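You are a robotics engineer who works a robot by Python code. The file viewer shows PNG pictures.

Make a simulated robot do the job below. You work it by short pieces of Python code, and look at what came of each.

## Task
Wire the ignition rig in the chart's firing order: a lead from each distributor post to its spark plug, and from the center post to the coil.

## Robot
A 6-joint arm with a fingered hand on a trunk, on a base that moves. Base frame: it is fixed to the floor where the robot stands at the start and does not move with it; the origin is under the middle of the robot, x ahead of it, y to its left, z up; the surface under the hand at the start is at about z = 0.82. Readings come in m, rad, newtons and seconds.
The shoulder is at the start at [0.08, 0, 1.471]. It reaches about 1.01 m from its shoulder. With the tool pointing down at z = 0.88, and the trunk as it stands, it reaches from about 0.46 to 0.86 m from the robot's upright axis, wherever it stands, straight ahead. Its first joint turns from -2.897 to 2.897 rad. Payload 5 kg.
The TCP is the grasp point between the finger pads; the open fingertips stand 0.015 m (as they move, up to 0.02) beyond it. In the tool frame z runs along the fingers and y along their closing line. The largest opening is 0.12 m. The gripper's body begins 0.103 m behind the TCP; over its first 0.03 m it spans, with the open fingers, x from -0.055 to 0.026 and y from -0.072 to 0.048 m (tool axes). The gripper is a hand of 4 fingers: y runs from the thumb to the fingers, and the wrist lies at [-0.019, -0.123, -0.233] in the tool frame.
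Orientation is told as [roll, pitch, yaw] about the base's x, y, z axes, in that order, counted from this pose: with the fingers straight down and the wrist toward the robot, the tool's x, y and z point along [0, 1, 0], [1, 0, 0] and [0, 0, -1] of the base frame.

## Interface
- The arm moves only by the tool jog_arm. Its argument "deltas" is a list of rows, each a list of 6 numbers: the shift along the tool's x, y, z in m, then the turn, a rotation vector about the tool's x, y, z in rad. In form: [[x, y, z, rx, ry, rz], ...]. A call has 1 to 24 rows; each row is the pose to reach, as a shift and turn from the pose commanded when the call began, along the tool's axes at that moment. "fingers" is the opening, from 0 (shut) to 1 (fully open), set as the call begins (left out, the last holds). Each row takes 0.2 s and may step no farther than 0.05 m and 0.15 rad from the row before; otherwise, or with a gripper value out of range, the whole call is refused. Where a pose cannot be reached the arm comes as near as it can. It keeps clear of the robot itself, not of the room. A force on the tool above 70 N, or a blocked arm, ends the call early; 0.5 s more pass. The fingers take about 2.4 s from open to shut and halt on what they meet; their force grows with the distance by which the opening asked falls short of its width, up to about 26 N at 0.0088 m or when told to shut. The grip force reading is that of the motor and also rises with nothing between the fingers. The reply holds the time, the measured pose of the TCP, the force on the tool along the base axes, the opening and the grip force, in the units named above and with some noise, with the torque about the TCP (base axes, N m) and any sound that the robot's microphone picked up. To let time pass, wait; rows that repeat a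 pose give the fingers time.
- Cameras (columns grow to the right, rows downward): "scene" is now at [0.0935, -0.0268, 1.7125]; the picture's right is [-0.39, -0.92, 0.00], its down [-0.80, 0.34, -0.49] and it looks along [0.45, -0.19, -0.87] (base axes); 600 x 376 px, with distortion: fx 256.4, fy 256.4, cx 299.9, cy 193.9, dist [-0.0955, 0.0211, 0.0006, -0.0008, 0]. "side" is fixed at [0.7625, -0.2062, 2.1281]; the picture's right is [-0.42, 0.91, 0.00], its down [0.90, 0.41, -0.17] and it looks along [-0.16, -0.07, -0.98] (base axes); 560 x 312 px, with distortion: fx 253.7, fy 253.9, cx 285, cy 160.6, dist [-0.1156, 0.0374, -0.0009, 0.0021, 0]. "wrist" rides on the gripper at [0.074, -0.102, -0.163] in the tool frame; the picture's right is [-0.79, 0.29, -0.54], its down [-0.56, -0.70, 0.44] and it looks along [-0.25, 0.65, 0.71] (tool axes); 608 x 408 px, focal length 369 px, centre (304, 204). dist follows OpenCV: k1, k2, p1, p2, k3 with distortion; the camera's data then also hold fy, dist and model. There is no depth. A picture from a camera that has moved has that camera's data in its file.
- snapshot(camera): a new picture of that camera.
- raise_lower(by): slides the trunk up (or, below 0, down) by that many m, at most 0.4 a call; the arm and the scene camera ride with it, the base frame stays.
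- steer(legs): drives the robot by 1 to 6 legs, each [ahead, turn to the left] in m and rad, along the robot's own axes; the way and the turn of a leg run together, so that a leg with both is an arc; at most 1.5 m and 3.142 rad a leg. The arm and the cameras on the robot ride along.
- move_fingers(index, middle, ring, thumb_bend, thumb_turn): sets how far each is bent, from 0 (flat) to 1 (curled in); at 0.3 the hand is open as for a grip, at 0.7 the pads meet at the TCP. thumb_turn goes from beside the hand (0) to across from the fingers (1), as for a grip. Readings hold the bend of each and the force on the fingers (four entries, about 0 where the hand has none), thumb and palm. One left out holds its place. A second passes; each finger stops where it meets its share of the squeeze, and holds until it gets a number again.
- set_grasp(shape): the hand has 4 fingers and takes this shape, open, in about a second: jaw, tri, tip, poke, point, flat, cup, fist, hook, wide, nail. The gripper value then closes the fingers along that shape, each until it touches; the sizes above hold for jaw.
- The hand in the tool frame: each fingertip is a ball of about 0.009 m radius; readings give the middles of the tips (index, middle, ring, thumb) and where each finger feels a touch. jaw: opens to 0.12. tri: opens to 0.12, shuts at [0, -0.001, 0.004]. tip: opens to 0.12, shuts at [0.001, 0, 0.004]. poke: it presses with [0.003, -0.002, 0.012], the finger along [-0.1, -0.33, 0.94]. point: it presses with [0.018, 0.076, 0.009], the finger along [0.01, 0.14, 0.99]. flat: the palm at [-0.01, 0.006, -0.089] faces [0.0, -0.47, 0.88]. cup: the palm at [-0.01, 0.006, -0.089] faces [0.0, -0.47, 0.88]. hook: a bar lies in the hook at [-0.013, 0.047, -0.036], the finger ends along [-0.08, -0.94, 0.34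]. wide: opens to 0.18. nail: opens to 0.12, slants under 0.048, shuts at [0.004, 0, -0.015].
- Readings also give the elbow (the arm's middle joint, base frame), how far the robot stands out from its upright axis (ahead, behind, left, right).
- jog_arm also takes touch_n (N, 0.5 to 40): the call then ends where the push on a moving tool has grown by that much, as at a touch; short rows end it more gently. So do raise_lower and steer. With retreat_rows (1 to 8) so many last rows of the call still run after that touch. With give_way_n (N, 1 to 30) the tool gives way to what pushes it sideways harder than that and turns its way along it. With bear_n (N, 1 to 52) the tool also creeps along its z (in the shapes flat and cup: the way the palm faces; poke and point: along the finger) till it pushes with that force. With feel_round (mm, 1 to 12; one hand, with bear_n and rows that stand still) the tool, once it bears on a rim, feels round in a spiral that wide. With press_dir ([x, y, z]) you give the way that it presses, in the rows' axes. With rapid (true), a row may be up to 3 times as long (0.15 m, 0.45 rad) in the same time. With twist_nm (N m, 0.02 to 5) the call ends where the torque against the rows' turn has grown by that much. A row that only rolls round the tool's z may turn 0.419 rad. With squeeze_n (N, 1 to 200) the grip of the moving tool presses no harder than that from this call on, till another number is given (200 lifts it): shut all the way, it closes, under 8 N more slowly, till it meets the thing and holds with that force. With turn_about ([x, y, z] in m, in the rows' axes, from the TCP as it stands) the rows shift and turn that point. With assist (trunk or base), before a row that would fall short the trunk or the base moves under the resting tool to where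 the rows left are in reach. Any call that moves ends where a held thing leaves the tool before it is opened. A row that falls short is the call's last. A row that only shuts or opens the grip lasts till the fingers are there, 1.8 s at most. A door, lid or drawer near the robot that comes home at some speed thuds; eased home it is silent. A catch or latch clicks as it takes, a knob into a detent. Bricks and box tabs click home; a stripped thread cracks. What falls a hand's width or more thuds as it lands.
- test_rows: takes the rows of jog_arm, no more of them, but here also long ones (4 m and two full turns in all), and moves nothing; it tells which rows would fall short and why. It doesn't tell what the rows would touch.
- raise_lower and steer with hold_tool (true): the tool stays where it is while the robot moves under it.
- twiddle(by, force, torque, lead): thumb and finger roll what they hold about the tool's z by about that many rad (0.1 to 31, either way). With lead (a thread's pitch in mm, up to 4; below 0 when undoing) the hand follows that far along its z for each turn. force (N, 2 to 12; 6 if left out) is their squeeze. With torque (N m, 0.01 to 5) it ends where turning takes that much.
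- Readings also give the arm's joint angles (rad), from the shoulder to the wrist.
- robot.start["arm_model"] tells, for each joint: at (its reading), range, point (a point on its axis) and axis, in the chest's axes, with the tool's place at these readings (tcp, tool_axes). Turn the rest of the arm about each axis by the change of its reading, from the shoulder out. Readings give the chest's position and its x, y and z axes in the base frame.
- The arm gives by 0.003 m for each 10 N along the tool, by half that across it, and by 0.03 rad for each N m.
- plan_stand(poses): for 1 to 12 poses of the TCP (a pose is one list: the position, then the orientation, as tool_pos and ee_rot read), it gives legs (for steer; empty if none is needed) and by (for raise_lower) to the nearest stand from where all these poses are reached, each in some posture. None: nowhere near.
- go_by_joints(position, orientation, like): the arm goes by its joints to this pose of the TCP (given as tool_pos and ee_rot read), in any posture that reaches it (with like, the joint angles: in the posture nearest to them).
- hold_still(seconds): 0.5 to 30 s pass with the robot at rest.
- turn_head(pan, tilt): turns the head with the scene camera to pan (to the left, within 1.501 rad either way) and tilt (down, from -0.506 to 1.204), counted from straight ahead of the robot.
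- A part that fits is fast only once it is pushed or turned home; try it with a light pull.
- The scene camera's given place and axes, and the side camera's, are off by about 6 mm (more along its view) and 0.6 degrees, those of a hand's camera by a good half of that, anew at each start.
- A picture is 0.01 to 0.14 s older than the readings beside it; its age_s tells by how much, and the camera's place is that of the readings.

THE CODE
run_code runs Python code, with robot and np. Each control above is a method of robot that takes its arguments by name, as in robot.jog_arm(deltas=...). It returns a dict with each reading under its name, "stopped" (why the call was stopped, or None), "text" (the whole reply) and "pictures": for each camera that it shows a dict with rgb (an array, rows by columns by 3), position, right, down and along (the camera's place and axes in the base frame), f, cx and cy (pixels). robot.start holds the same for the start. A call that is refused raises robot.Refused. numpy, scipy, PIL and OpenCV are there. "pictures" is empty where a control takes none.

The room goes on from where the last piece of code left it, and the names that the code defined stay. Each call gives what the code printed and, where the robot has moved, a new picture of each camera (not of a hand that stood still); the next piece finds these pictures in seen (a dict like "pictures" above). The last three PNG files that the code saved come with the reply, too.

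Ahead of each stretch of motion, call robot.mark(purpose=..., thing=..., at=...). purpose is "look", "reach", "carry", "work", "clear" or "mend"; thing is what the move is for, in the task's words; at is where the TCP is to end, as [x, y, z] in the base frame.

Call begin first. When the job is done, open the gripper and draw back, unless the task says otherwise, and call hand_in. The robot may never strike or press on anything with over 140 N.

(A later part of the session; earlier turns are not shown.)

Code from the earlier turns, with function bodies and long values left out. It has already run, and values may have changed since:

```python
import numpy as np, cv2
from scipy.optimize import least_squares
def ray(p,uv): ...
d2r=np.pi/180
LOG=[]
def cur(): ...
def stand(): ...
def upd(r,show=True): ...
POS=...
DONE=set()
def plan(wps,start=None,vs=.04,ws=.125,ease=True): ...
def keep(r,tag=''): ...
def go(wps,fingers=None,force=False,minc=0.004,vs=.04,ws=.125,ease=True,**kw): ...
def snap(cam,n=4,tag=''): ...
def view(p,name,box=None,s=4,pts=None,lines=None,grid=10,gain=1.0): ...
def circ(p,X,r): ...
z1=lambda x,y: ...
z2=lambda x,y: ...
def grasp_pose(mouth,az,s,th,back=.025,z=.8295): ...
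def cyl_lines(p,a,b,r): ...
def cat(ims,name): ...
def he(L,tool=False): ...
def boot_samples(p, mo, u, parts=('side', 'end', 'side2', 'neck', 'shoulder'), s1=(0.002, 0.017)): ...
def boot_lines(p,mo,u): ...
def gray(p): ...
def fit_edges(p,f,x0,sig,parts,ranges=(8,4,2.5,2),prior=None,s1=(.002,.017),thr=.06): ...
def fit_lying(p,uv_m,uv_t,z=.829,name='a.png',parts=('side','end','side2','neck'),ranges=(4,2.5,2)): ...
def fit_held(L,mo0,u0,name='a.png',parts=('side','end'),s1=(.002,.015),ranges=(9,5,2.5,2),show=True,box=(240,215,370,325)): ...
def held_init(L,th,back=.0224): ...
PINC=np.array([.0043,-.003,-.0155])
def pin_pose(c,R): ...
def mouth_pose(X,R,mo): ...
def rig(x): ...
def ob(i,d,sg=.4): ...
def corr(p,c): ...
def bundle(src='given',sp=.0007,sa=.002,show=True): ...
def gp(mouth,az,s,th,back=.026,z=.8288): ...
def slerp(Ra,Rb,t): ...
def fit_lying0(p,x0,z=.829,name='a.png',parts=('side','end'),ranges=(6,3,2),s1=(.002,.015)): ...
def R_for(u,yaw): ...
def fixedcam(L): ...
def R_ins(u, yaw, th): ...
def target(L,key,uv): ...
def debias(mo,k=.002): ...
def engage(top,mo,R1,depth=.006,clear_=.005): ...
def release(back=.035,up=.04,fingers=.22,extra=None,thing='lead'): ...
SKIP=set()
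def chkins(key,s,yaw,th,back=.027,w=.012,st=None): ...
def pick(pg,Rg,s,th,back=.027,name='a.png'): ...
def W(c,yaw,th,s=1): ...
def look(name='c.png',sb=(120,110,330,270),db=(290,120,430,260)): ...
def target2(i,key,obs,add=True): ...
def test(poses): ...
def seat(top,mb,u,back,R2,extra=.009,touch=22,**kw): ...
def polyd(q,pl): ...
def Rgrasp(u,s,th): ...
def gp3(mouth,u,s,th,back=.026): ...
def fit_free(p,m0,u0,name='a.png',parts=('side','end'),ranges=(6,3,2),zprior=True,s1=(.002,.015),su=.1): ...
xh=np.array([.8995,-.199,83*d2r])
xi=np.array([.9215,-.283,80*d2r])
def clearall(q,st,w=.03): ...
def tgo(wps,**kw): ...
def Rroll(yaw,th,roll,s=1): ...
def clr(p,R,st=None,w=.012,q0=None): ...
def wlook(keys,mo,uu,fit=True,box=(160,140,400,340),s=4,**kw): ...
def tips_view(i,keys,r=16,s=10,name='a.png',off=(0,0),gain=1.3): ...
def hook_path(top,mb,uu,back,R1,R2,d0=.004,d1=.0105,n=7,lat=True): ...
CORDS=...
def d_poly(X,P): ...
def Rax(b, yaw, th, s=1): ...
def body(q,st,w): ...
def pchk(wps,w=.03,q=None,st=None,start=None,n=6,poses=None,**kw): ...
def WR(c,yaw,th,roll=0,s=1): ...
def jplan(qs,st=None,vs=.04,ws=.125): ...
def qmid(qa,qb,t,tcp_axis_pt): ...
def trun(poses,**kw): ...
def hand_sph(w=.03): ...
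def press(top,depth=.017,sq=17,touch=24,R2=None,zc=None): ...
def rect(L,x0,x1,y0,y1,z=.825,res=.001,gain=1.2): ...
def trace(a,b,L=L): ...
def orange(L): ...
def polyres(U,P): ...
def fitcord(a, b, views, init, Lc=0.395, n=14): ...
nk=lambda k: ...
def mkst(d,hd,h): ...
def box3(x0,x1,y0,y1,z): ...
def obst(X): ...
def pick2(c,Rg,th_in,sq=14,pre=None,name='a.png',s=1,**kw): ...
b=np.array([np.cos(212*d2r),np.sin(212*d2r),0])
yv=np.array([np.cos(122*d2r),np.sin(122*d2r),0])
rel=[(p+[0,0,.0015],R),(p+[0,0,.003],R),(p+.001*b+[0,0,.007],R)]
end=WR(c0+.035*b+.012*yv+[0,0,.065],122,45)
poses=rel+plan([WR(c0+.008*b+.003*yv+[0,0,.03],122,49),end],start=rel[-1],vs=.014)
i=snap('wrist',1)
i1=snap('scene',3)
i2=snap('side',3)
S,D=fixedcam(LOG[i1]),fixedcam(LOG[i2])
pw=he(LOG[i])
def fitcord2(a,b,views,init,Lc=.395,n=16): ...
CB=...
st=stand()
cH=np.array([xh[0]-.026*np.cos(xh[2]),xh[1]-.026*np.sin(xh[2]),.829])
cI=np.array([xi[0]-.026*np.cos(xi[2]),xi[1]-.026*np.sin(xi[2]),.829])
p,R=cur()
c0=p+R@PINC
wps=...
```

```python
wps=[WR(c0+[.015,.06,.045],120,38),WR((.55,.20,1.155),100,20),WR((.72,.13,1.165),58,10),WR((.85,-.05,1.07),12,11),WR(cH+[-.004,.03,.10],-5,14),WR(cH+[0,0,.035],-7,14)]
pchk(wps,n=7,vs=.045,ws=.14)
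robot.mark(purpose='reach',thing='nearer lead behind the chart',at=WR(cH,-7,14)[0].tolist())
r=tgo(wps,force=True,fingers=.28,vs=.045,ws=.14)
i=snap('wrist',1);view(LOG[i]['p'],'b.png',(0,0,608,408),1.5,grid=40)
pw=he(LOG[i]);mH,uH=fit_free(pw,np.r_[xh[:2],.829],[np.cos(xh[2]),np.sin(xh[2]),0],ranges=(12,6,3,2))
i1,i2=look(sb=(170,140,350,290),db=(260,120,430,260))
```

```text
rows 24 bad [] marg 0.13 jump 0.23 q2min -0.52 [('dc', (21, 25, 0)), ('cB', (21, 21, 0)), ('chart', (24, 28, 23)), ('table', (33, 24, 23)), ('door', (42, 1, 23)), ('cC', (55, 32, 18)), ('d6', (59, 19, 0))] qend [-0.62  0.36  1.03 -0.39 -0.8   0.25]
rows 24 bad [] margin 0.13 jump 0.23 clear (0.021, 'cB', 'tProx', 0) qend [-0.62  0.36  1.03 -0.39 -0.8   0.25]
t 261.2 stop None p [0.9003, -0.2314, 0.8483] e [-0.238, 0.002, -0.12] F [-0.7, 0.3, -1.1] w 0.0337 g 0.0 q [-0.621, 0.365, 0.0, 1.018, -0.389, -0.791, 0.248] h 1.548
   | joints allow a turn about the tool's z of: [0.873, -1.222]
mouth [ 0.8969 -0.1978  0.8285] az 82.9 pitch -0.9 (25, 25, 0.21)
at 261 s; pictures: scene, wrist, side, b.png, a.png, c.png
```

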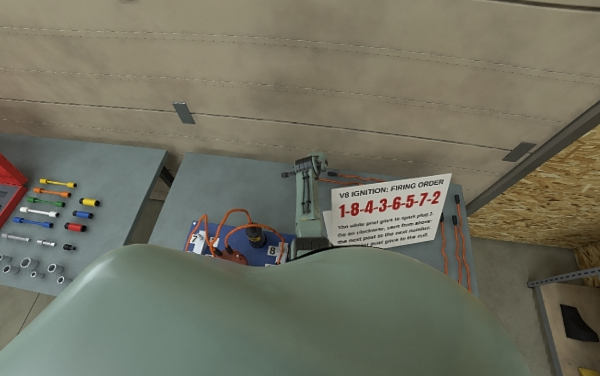

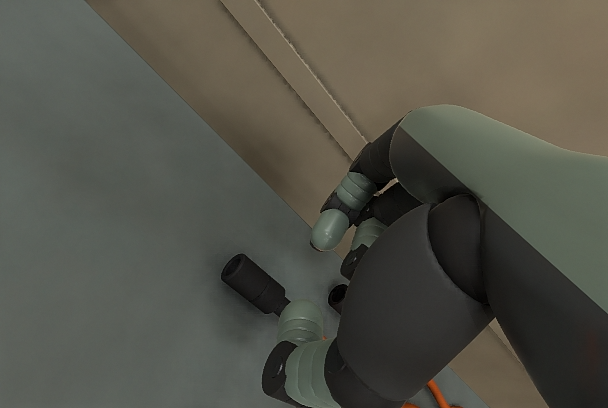

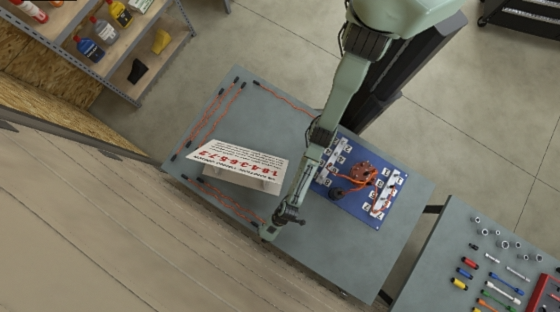

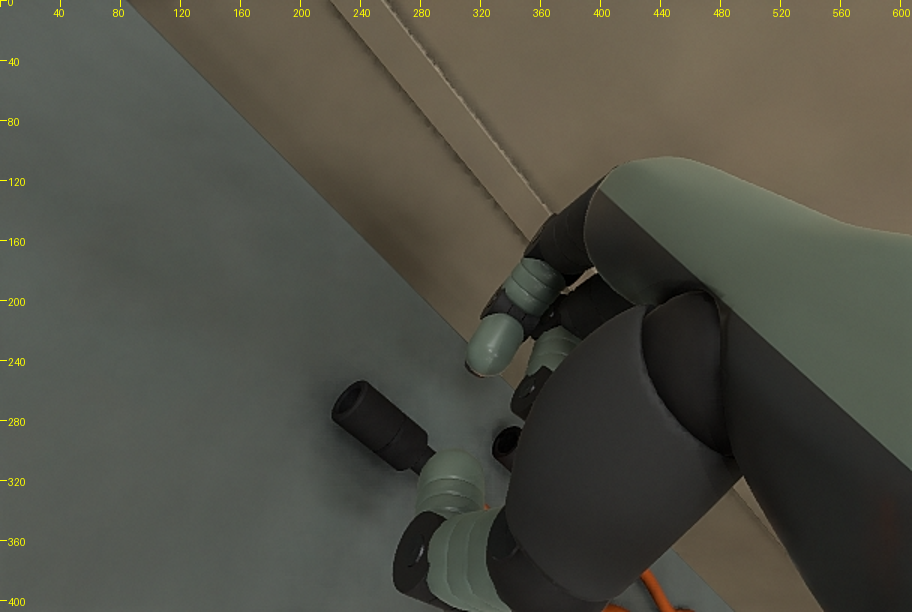

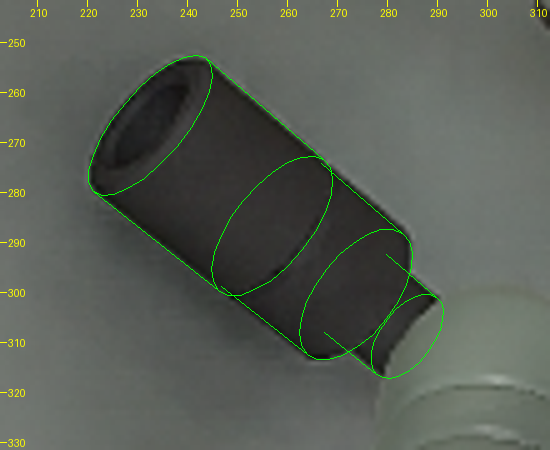

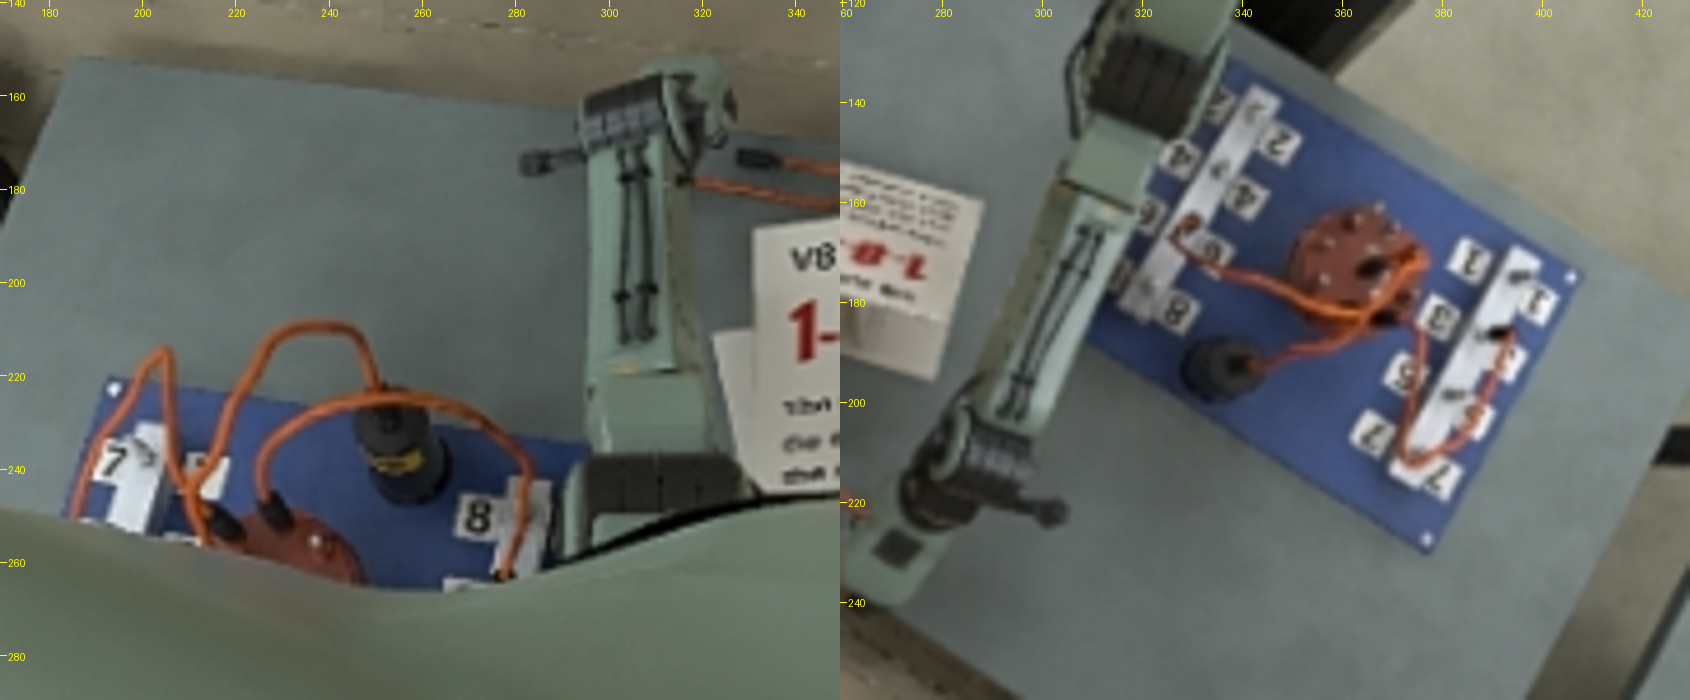

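```python
cH=mH-.026*uH;Rg=Rroll(-7,14,0);print(cH,clr(*pin_pose(cH,Rg),w=.033))
mo,uu=pick2(cH,Rg,104,pre=pin_pose(cH+[0,0,.016],Rg))
```

```text
[ 0.8937 -0.2236  0.8281] ([('table', (-3, 24)), ('chart', (26, 28)), ('door', (45, 1))], 0.83, 0.39)
touch True [[0.9231, -0.2303, 0.8302], [0.8708, -0.2232, 0.8326]] F [0.7, 0.6, 1.5]
t 265.1 stop None p [0.8953, -0.2321, 0.8183] e [-0.248, 0.002, -0.119] F [0.1, -0.5, 0.4] w 0.0131 g 9.1 q [-0.627, 0.389, 0.0, 0.885, -0.452, -0.693, 0.321] h 1.548
   | mean force: [0.18, -0.04, 0.07]
   | touch: [[0.0037, 0.0069, -0.0142], -, -, [0.0038, -0.0112, -0.0172]]
   | joints allow a turn about the tool's z of: [0.698, -1.047]
held mouth [ 0.0297 -0.0037 -0.0197] u [ 0.9536 -0.0566 -0.2956] th 107.2 uy -3.2 back 0.0257 off [0.0013 0.0002 0.004 ] (25, 25, 0.12)
at 265 s; pictures: scene, wrist, side, a.png
```

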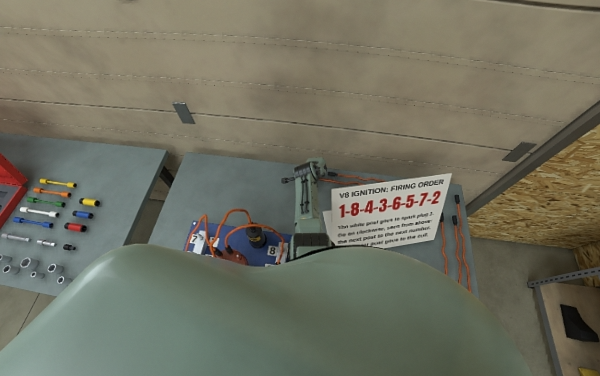

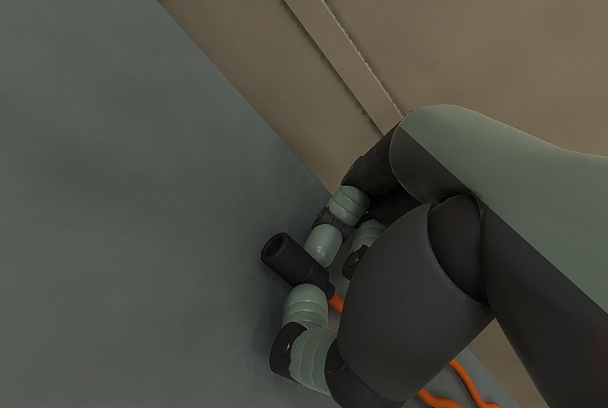

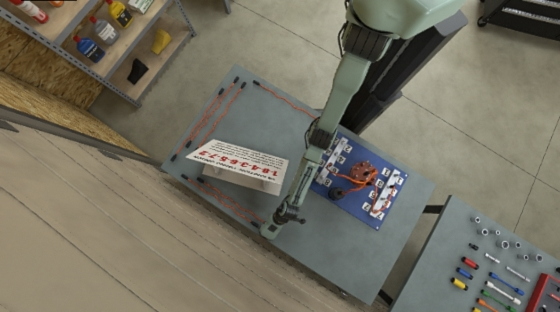

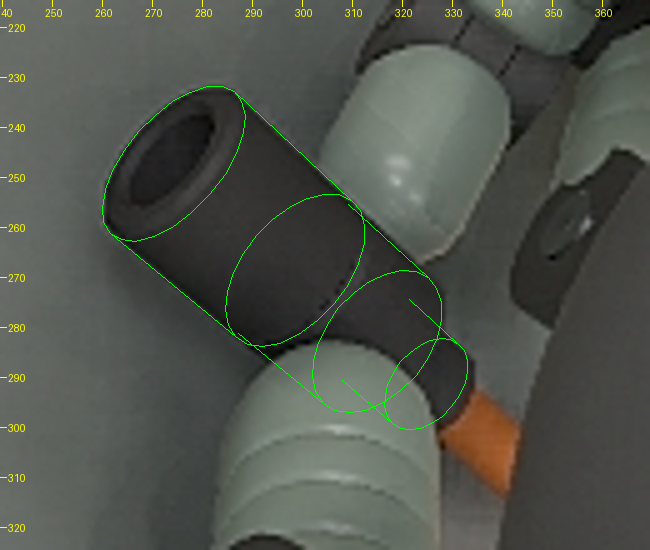

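```python
p,R=cur()
r=upd(robot.jog_arm(deltas=[[0]*6]*2,fingers=0,squeeze_n=9,bear_n=5,press_dir=(R.T@[0,0,-1]).tolist()))
i=snap('wrist',1);mo,uu,im=fit_held(LOG[i],mo,uu,'a.png')
p,R=cur();print((p+np.array(r['fingertips'])@R.T)[[0,3]])
```

```text
t 265.9 stop None p [0.8959, -0.2325, 0.8165] e [-0.247, -0.004, -0.119] F [-0.8, -0.9, 4.6] w 0.0113 g 8.7 q [-0.627, 0.393, 0.0, 0.871, -0.457, -0.681, 0.33] h 1.5477
   | mean force: [-0.28, -0.42, 2.6]
   | touch: [[0.0046, 0.0057, -0.0144], -, -, [0.0032, -0.0105, -0.0177]]
   | joints allow a turn about the tool's z of: [0.698, -1.047]
held mouth [ 0.0295 -0.0049 -0.0205] u [ 0.9581 -0.0632 -0.2794] th 106.3 uy -3.6 back 0.0262 off [0.001  0.0003 0.0032] (25, 25, 0.17)
[[ 0.9083 -0.2253  0.8299]
 [ 0.8782 -0.2243  0.8331]]
at 266 s; pictures: scene, wrist, side, a.png
```

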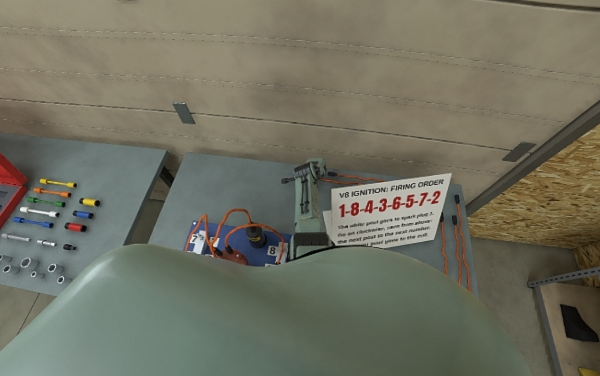

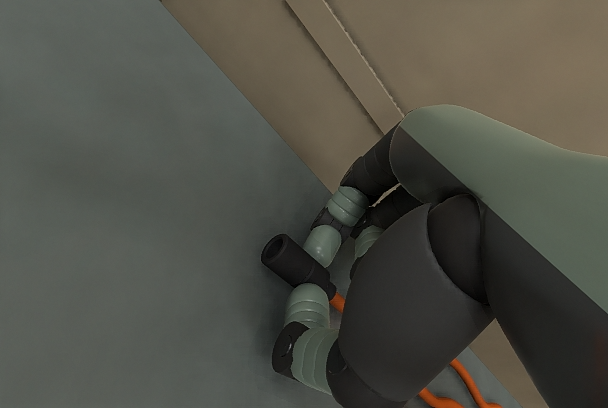

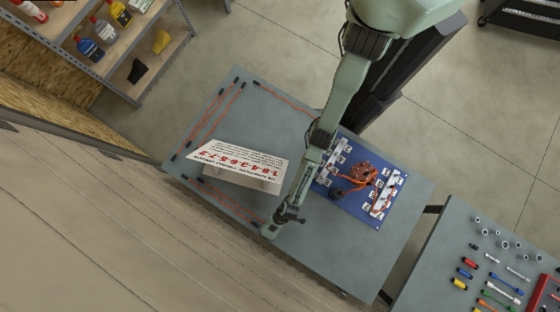

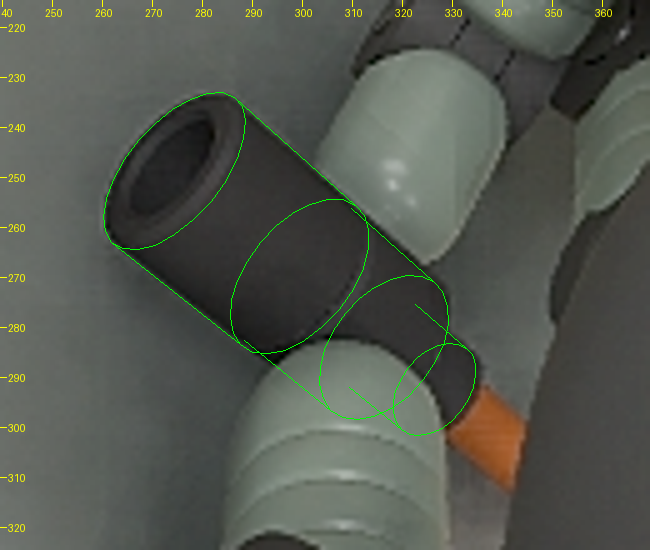

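```python
i1=snap('scene',2);i2=snap('side',2)
S,D=fixedcam(LOG[i1]),fixedcam(LOG[i2])
CORDS['B']=np.array([nk('coil'),(.61,.01,1.06),(.59,.03,1.12),(.55,.055,1.165),(.505,.08,1.165),(.48,.09,1.11),(.48,.085,1.06),nk('dc')])
p,R=cur();c0=p+R@PINC
wps=[WR(c0+[0,.004,.02],-7,14),WR((.885,-.14,.98),-7,8),WR((.87,-.07,1.16),-6,-10),WR((.855,-.09,1.26),-5,-24),WR((.845,-.13,1.28),-5,-28)]
pchk(wps,n=5,w=.012)
robot.mark(purpose='carry',thing='lead from behind the chart, to the free part of the table',at=[.42,-.21,.83])
r=tgo(wps,force=True,fingers=0,squeeze_n=14,vs=.032)
i=snap('wrist',1);view(LOG[i]['p'],'b.png',(0,0,608,408),1.5,grid=40)
i1,i2=look(sb=(170,100,400,290),db=(230,120,430,280))
```

```text
rows 15 bad [] marg 0.19 jump 0.16 q2min 0.3 [('table', (21, 24, 0)), ('chart', (28, 28, 0)), ('door', (45, 1, 0)), ('cC', (50, 32, 3)), ('chartback', (103, 14, 0))] qend [-0.49  0.47  2.07  0.42 -1.82  0.39]
rows 18 bad [] margin 0.19 jump 0.13 clear (0.025, 'chart', 'arm', 0) qend [-0.49  0.47  2.07  0.42 -1.82  0.39]
t 270.1 stop None p [0.8499, -0.1257, 1.2628] e [0.489, 0.004, -0.092] F [-0.2, 0.7, 0.3] w 0.0087 g 14.9 q [-0.49, 0.471, 0.0, 2.066, 0.412, -1.82, 0.4] h 1.5472
   | touch: [[0.0044, 0.0055, -0.0131], -, -, [0.0023, -0.0105, -0.0161]]
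   | joints allow a turn about the tool's z of: [0.349, -1.745]
at 271 s; pictures: scene, wrist, side, b.png, c.png
```

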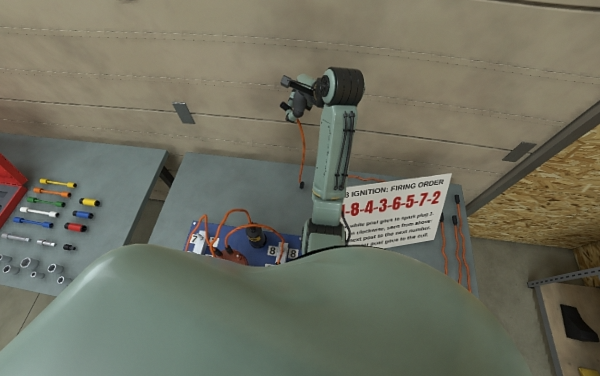

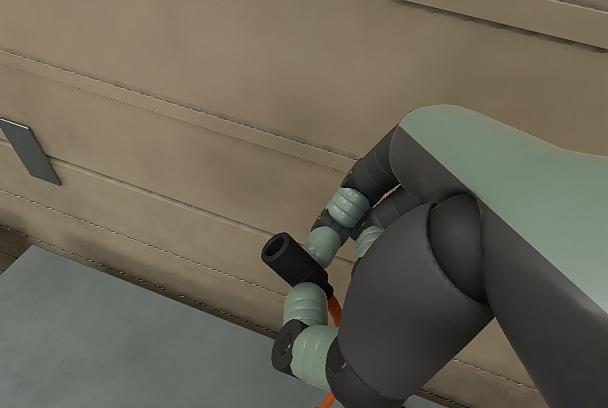

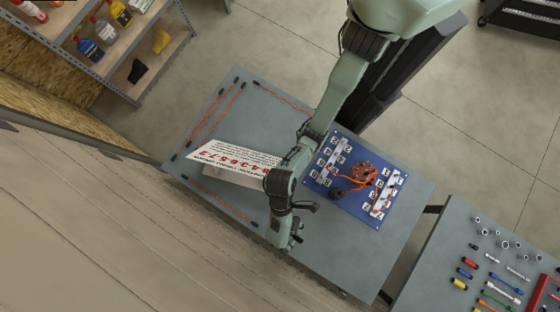

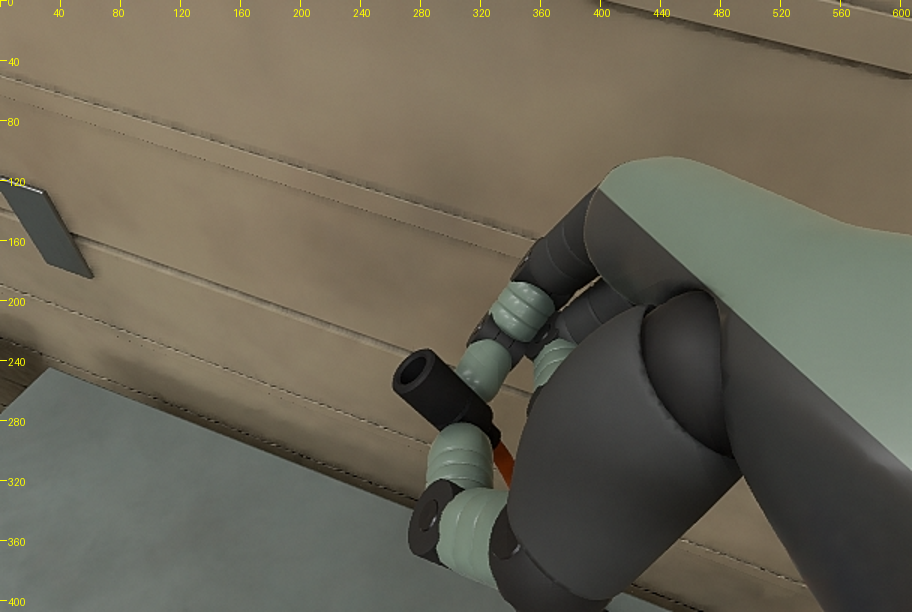

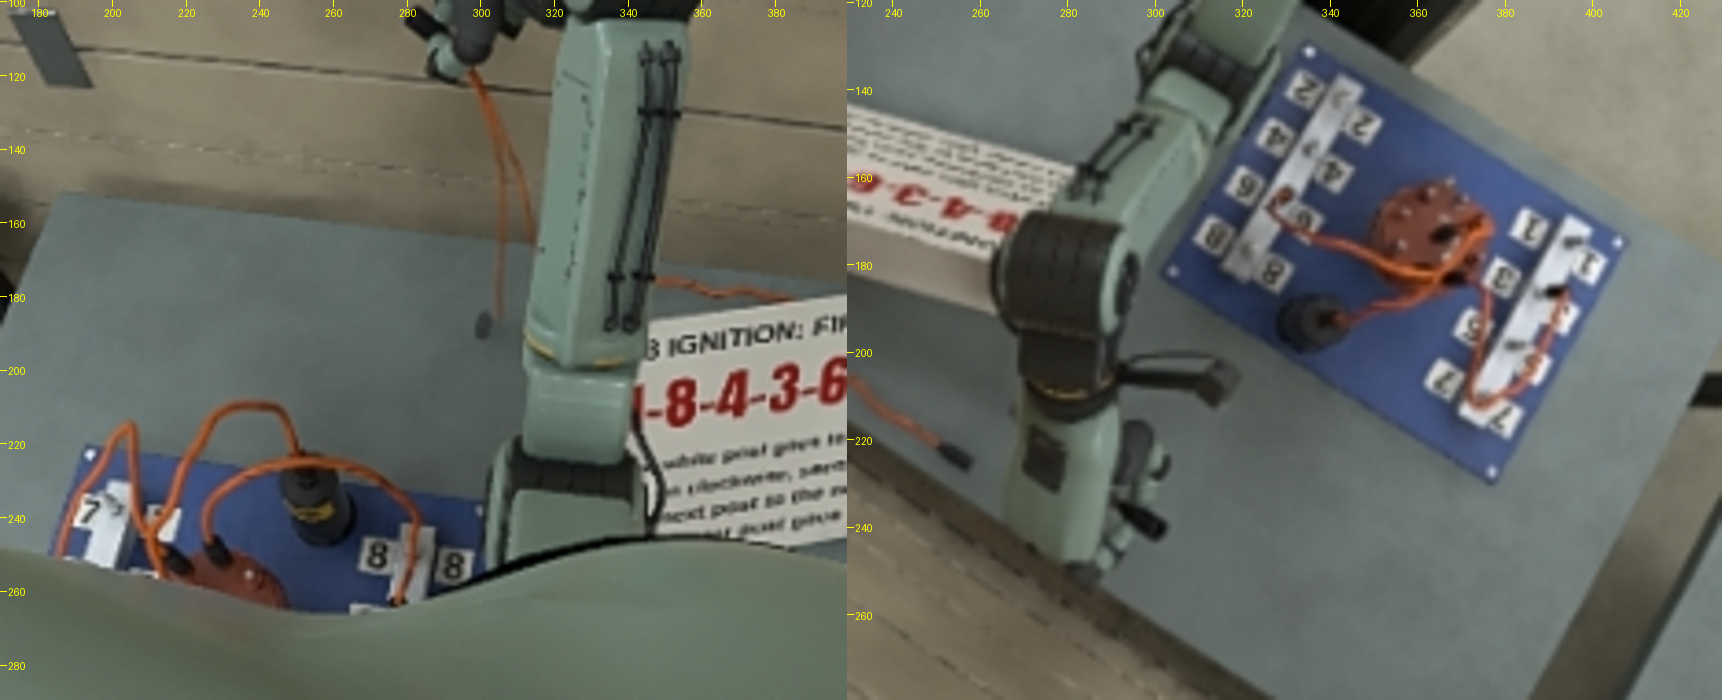

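```python
r=upd(robot.steer(legs=[[-.22,0]]))
p,R=cur();print(stand(),p+R@PINC)
wps=[WR((.64,-.085,1.28),-8,-28),WR((.55,-.145,1.28),-14,-28),WR((.46,-.27,1.28),-22,-28),WR((.39,-.44,1.275),-25,-28),WR((.36,-.55,1.255),-20,-26),
     WR((.355,-.52,1.16),-12,-18),WR((.37,-.41,1.02),-8,-5),WR((.387,-.29,.90),-8,8),WR((.394,-.235,.84),-8,14)]
pchk(wps,n=6,w=.012)
i1,i2=look(sb=(170,100,450,300),db=(230,80,430,280))
```

```text
t 276.0 stop None p [0.6682, 0.0029, 1.2631] e [0.487, 0.005, -0.089] F [-0.3, 0.3, -0.4] w 0.0082 g 14.1 q [-0.492, 0.473, 0.0, 2.063, 0.41, -1.819, 0.4] h 1.5469
   | touch: [[0.004, 0.0061, -0.012], -, -, [0.0027, -0.0105, -0.0157]]
(0.0272, -0.0185, np.float64(-0.6021482855672573), 1.5469) [ 0.665  -0.0003  1.2788]
rows 31 bad [5, 6, 7, 8, 9, 10, 11, 12, 13, 14, 15, 16, 17] marg 0.0 jump 0.17 q2min -0.35 [('table', (9, 24, 30)), ('p2', (72, 16, 30)), ('board', (75, 0, 30)), ('railR', (93, 16, 30)), ('chart', (100, 1, 30)), ('p4', (114, 10, 30))] qend [-0.01 -0.35  1.76  0.13 -0.73 -0.6 ]
at 277 s; pictures: scene, wrist, side, c.png
```

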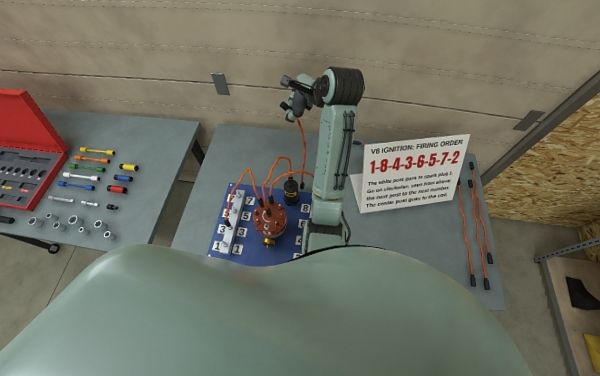

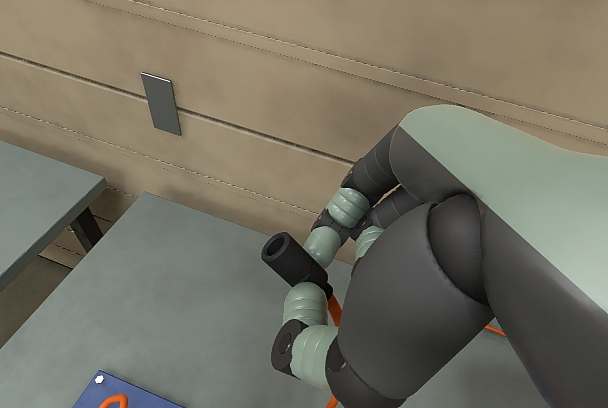

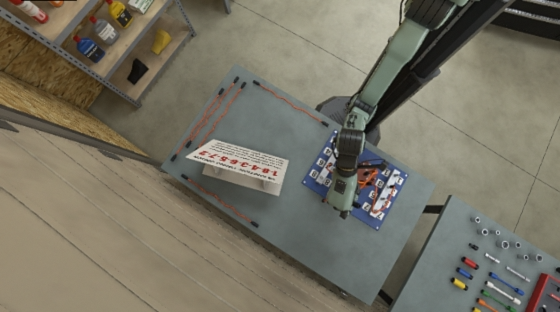

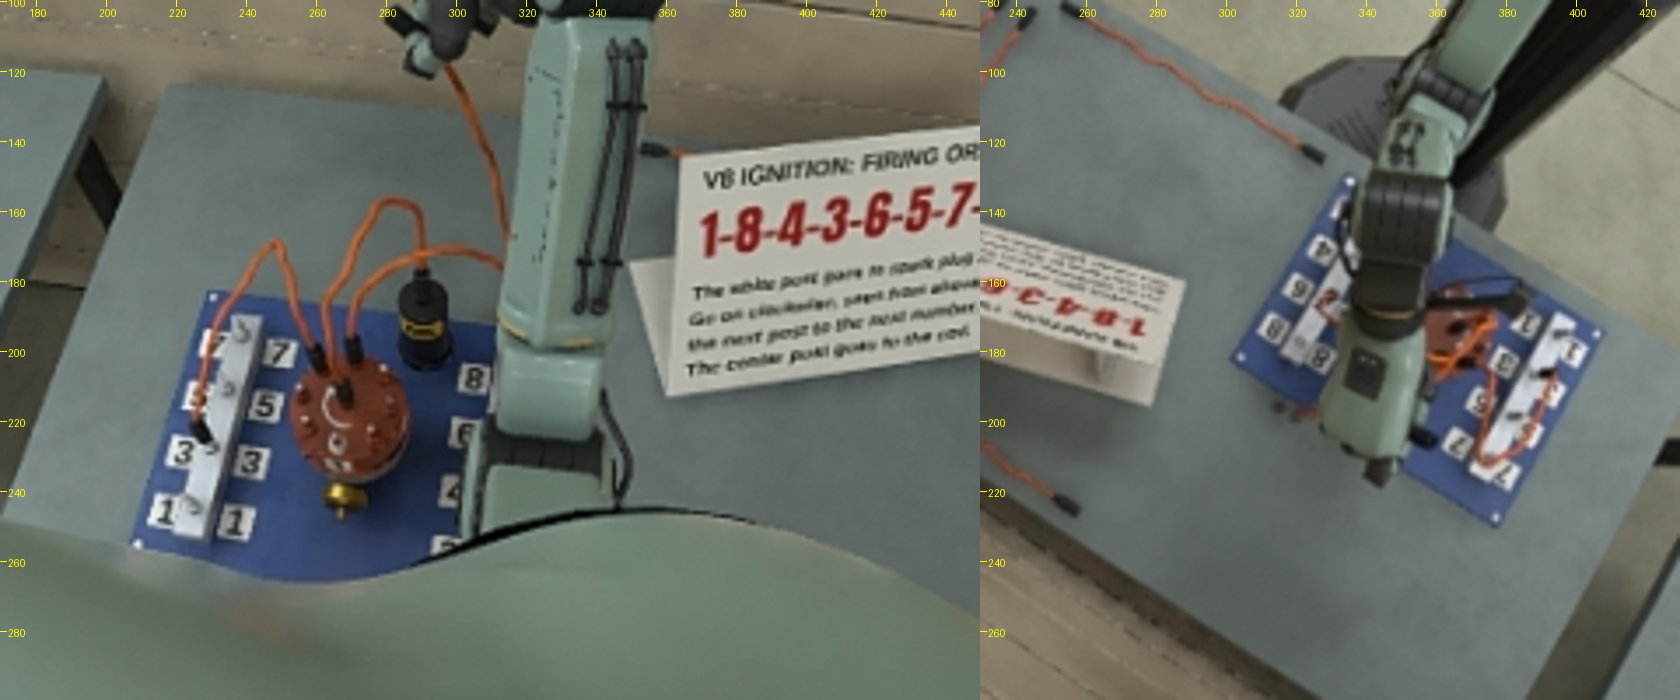

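```python
for c,yaw in [((.61,-.125,1.265),-15),((.545,-.27,1.255),-30),((.455,-.43,1.255),-42),((.385,-.54,1.245),-40),((.365,-.52,1.16),-25)]:
    print(c,[(roll,(lambda o:None if o is None else o[1])(clr(*WR(c,yaw,-25,roll)))) for roll in (0,10,20,30)])
```

```text
(0.61, -0.125, 1.265) [(0, 0.11), (10, 0.28), (20, 0.24), (30, 0.22)]
(0.545, -0.27, 1.255) [(0, 0.1), (10, 0.24), (20, 0.2), (30, 0.2)]
(0.455, -0.43, 1.255) [(0, 0.1), (10, 0.27), (20, 0.32), (30, 0.31)]
(0.385, -0.54, 1.245) [(0, 0.12), (10, 0.26), (20, 0.42), (30, 0.58)]
(0.365, -0.52, 1.16) [(0, 0.13), (10, 0.24), (20, 0.36), (30, 0.45)]
at 277 s; pictures: none, as the robot has not moved
```

```python
C_,v=ray(fixedcam(LOG[[j for j in range(len(LOG)) if LOG[j]['cam']=='scene'][-2]]),(301,191));print('tail mouth about',C_+v*(.845-C_[0])/v[0])
wps=[WR((.615,-.115,1.29),-15,-27,12),WR((.545,-.26,1.295),-28,-27,15),WR((.46,-.42,1.295),-38,-27,16),WR((.385,-.545,1.29),-32,-27,18)]
wp2=[WR((.375,-.525,1.20),-22,-22,12),WR((.372,-.43,1.05),-12,-8,4),WR((.385,-.30,.905),-8,6),WR((.394,-.235,.84),-8,12,3)]
q=pchk(wps,n=4,w=.012);pchk(wp2,n=4,w=.012,q=q,start=wps[-1])
r=tgo(wps,force=True,vs=.035)
i1,i2=look(sb=(280,120,520,330),db=(200,50,360,200))
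```

```text
tail mouth about [ 0.845  -0.1634  0.803 ]
rows 17 bad [] marg 0.18 jump 0.11 q2min 0.25 [('cB', (147, 3, 0)), ('cC', (167, 3, 0)), ('chart', (218, 22, 3)), ('dc', (226, 34, 0))] qend [ 0.8   0.51  1.85  1.01 -1.74 -0.23]
rows 16 bad [] marg 0.21 jump 0.17 q2min -0.36 [('table', (10, 24, 15)), ('board', (76, 3, 15)), ('p2', (77, 16, 15)), ('railR', (94, 16, 15))] qend [ 0.04 -0.36  1.75  0.26 -0.69 -0.71]
rows 19 bad [] margin 0.18 jump 0.1 clear (0.142, 'cB', 'tIP', 0) qend [ 0.8   0.51  1.85  1.01 -1.74 -0.23]
t 284.2 stop None p [0.3935, -0.5477, 1.2766] e [0.473, -0.316, -0.56] F [-0.3, -0.1, 0.0] w 0.0083 g 14.3 q [0.803, 0.513, 0.0, 1.85, 1.011, -1.744, -0.23] h 1.5481
   | touch: [[0.0044, 0.0061, -0.0118], -, -, [0.0038, -0.0103, -0.0151]]
   | joints allow a turn about the tool's z of: [1.047, -0.873]
at 285 s; pictures: scene, wrist, side, c.png
```

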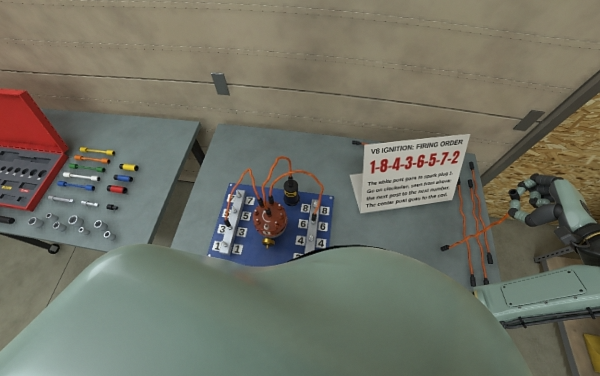

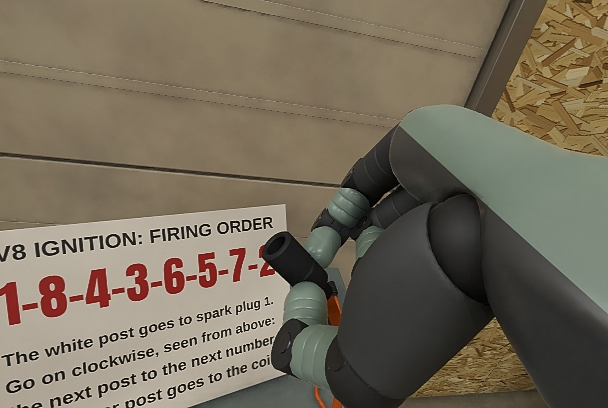

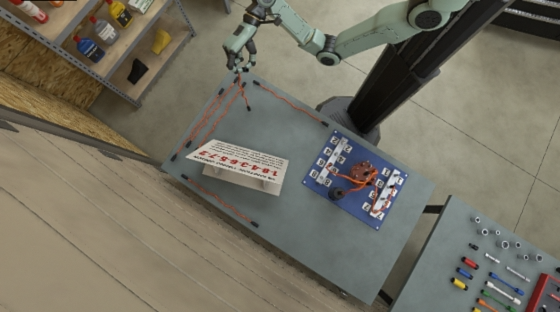

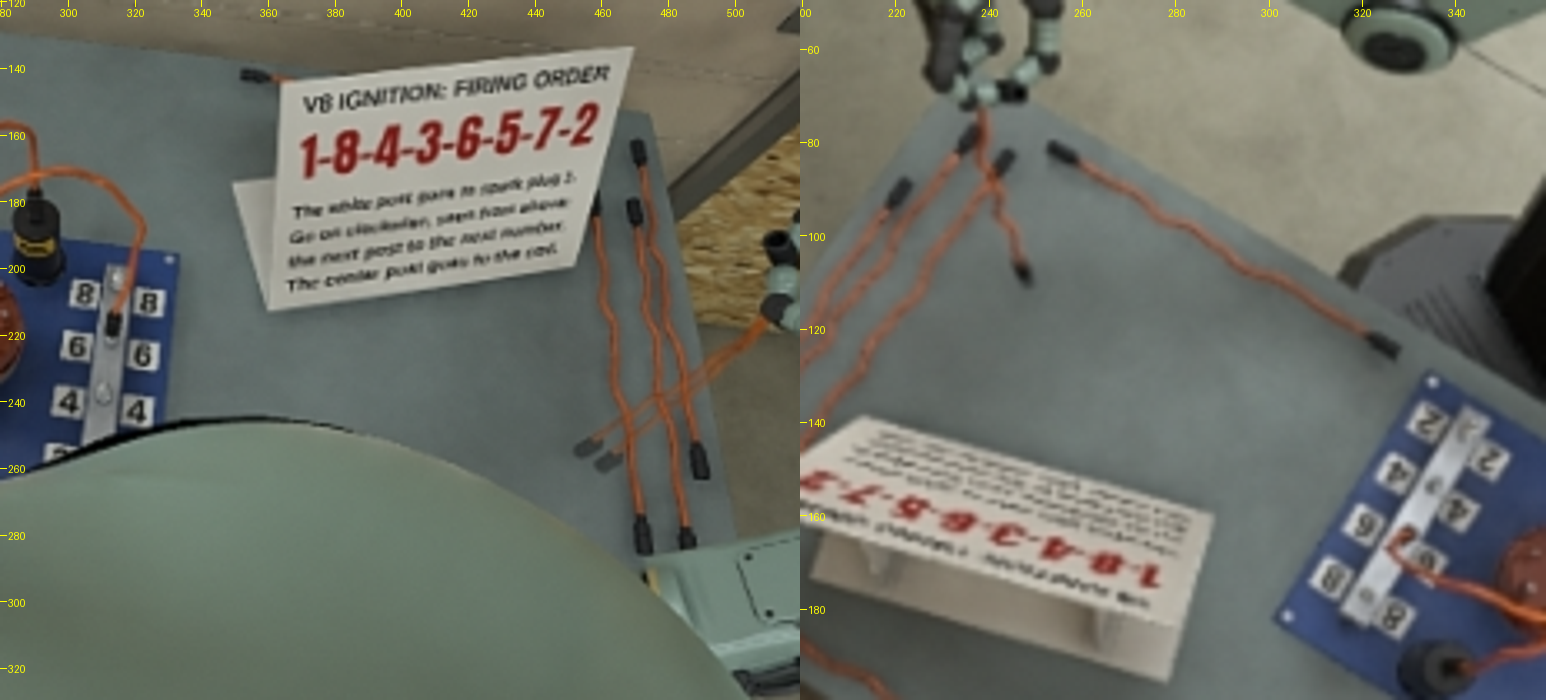

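```python
wp2=[WR((.382,-.555,1.255),-28,-26,16),WR((.375,-.52,1.18),-22,-22,11),WR((.378,-.42,1.04),-12,-12,4),WR((.398,-.29,.905),-8,-6),WR((.41,-.215,.838),-8,-3,2)]
pchk(wp2,n=4,w=.012)
r=tgo(wp2,force=True,vs=.03)
i1,i2=look(sb=(280,120,520,330),db=(200,50,360,200))
```

```text
rows 16 bad [] marg 0.23 jump 0.14 q2min -0.29 [('table', (8, 24, 15)), ('board', (55, 24, 15)), ('chart', (94, 1, 14)), ('p2', (96, 16, 15))] qend [ 0.13 -0.29  1.68  0.52 -0.9  -0.8 ]
rows 21 bad [] margin 0.23 jump 0.11 clear (0.013, 'table', 'tDist', 20) qend [ 0.13 -0.29  1.68  0.52 -0.9  -0.8 ]
t 292.1 stop None p [0.4127, -0.2201, 0.8218] e [0.057, -0.031, -0.135] F [0.5, 0.1, 0.8] w 0.0091 g 14.3 q [0.138, -0.286, 0.0, 1.684, 0.524, -0.908, -0.808] h 1.5481
   | touch: [[0.004, 0.0063, -0.0122], -, -, [0.0045, -0.011, -0.0167]]
   | joints allow a turn about the tool's z of: [0.0, -2.618]
at 293 s; pictures: scene, wrist, side, c.png
```

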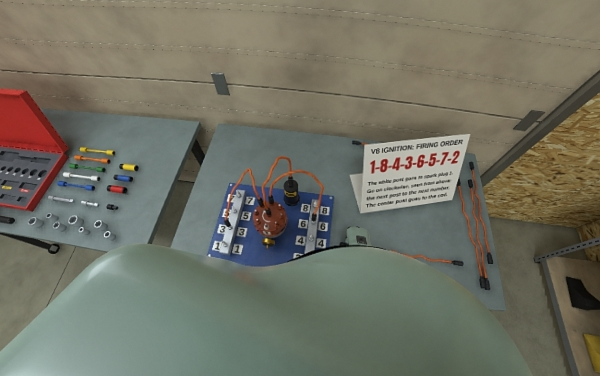

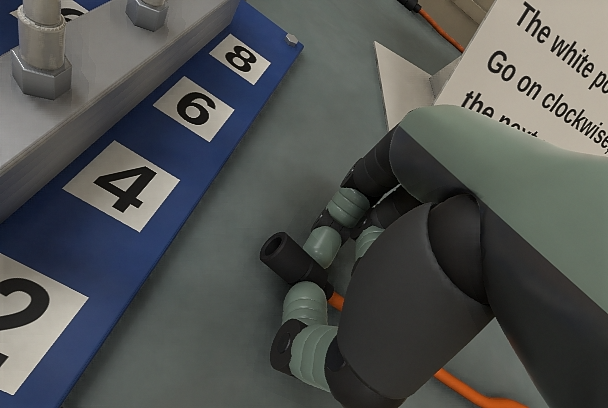

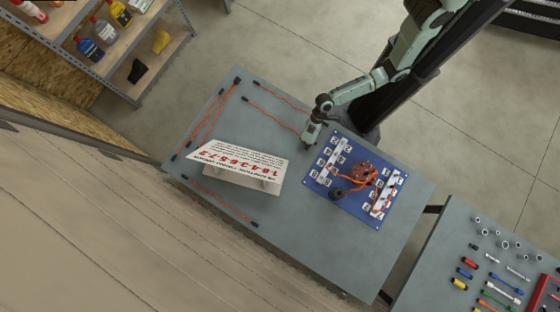

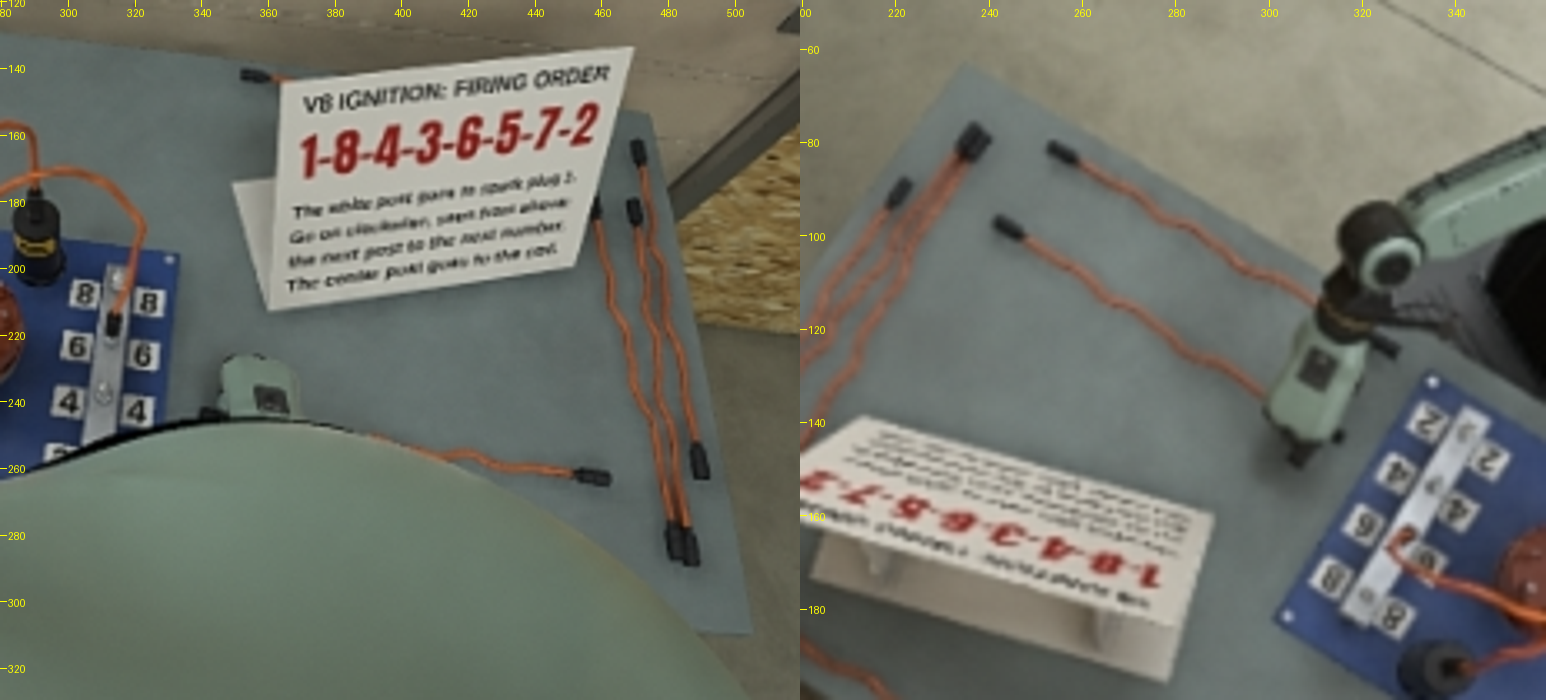

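```python
i1=snap('scene',3);i2=snap('side',3);S,D=fixedcam(LOG[i1]),fixedcam(LOG[i2])
cat([view(LOG[i1]['p'],None,(215,145,335,245),7.5,grid=10,gain=1.3),view(LOG[i2]['p'],None,(315,145,405,220),10,grid=10,gain=1.3)],'a.png')
```

```text
at 295 s; pictures: a.png
```

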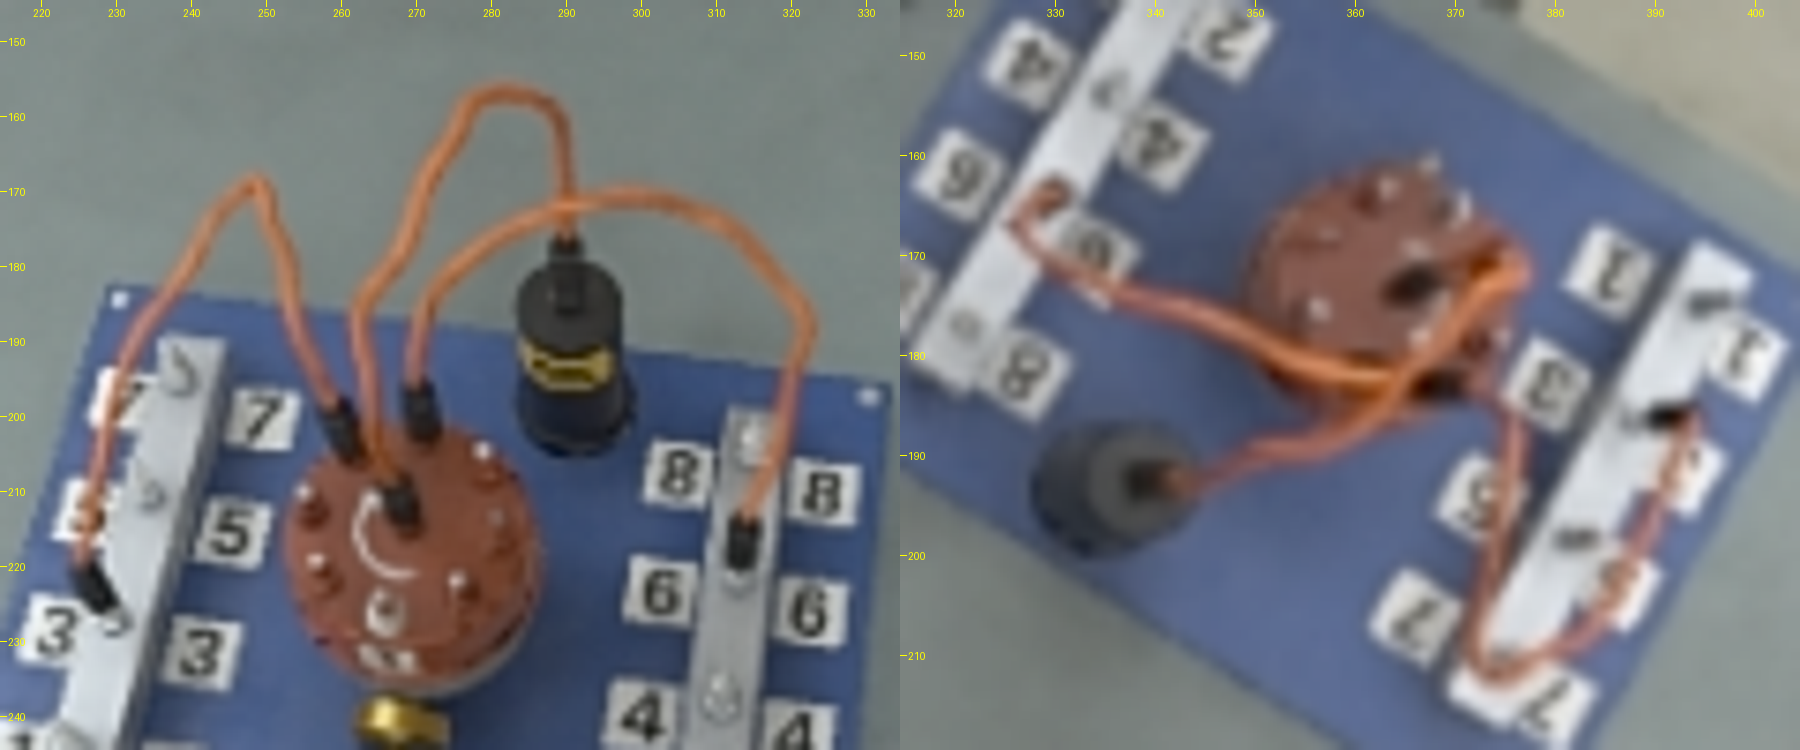

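```python
CB=fitcord2(nk('coil'),nk('dc'),[(S,[(290,170),(289.5,162),(286.5,157.7),(281,156.8),(277,159),(272,168),(268,179),(262.5,186),(263.5,196),(264.5,205)],.002),
 (D,[(345,192),(350,189.7),(357,188.7),(362,185.5),(367,180),(371,174),(376.5,171.5),(374,169.5),(370,171.5)],.002)],CORDS['B'][1:-1])
print(CB.round(3));CORDS['B']=CB
SKIP.clear();SKIP.add('d5');top=np.array(POS['d5'])
for d,h in [(.033,1.548),(.033,1.45),(-.05,1.5),(.1,1.548)]:
    st=mkst(d,-34.5,h);print(d,h)
    for yaw in (135,145,155,165):
        print('  ',yaw,clr(*WR(top+[0,0,.008],yaw,62),st=st))
SKIP.clear()
```

```text
cost 18.9
[[0.611 0.002 1.004]
 [0.613 0.002 1.031]
 [0.614 0.002 1.058]
 [0.613 0.002 1.085]
 [0.608 0.004 1.112]
 [0.602 0.013 1.136]
 [0.59  0.027 1.154]
 [0.569 0.039 1.164]
 [0.544 0.047 1.164]
 [0.52  0.055 1.155]
 [0.504 0.071 1.141]
 [0.491 0.079 1.12 ]
 [0.481 0.079 1.095]
 [0.475 0.08  1.068]
 [0.477 0.079 1.041]
 [0.483 0.075 1.015]]
0.033 1.548
   135 ([('dc', (0, 22)), ('cB', (6, 22)), ('d2', (11, 20))], 0.13, 0.02)
   145 ([('dc', (5, 22)), ('d2', (9, 20)), ('cB', (9, 22))], 0.05, 0.12)
   155 None
   165 None
0.033 1.45
   135 ([('dc', (0, 22)), ('cB', (6, 22)), ('d2', (11, 20))], 0.13, 0.04)
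   145 None
   155 None
   165 None
-0.05 1.5
   135 ([('dc', (0, 22)), ('cB', (6, 22)), ('d2', (11, 20))], 0.15, 0.22)
   145 ([('dc', (5, 22)), ('d2', (9, 20)), ('cB', (9, 22))], 0.02, 0.32)
   155 None
   165 None
0.1 1.548
   135 ([('dc', (0, 22)), ('cB', (6, 22)), ('d2', (11, 20))], 0.16, -0.13)
   145 ([('dc', (5, 22)), ('d2', (9, 20)), ('cB', (9, 22))], 0.09, -0.04)
   155 ([('cC', (-3, 14)), ('d7', (6, 0)), ('dc', (10, 22))], 0.0, 0.05)
   165 None
at 295 s; pictures: none, as the robot has not moved
```

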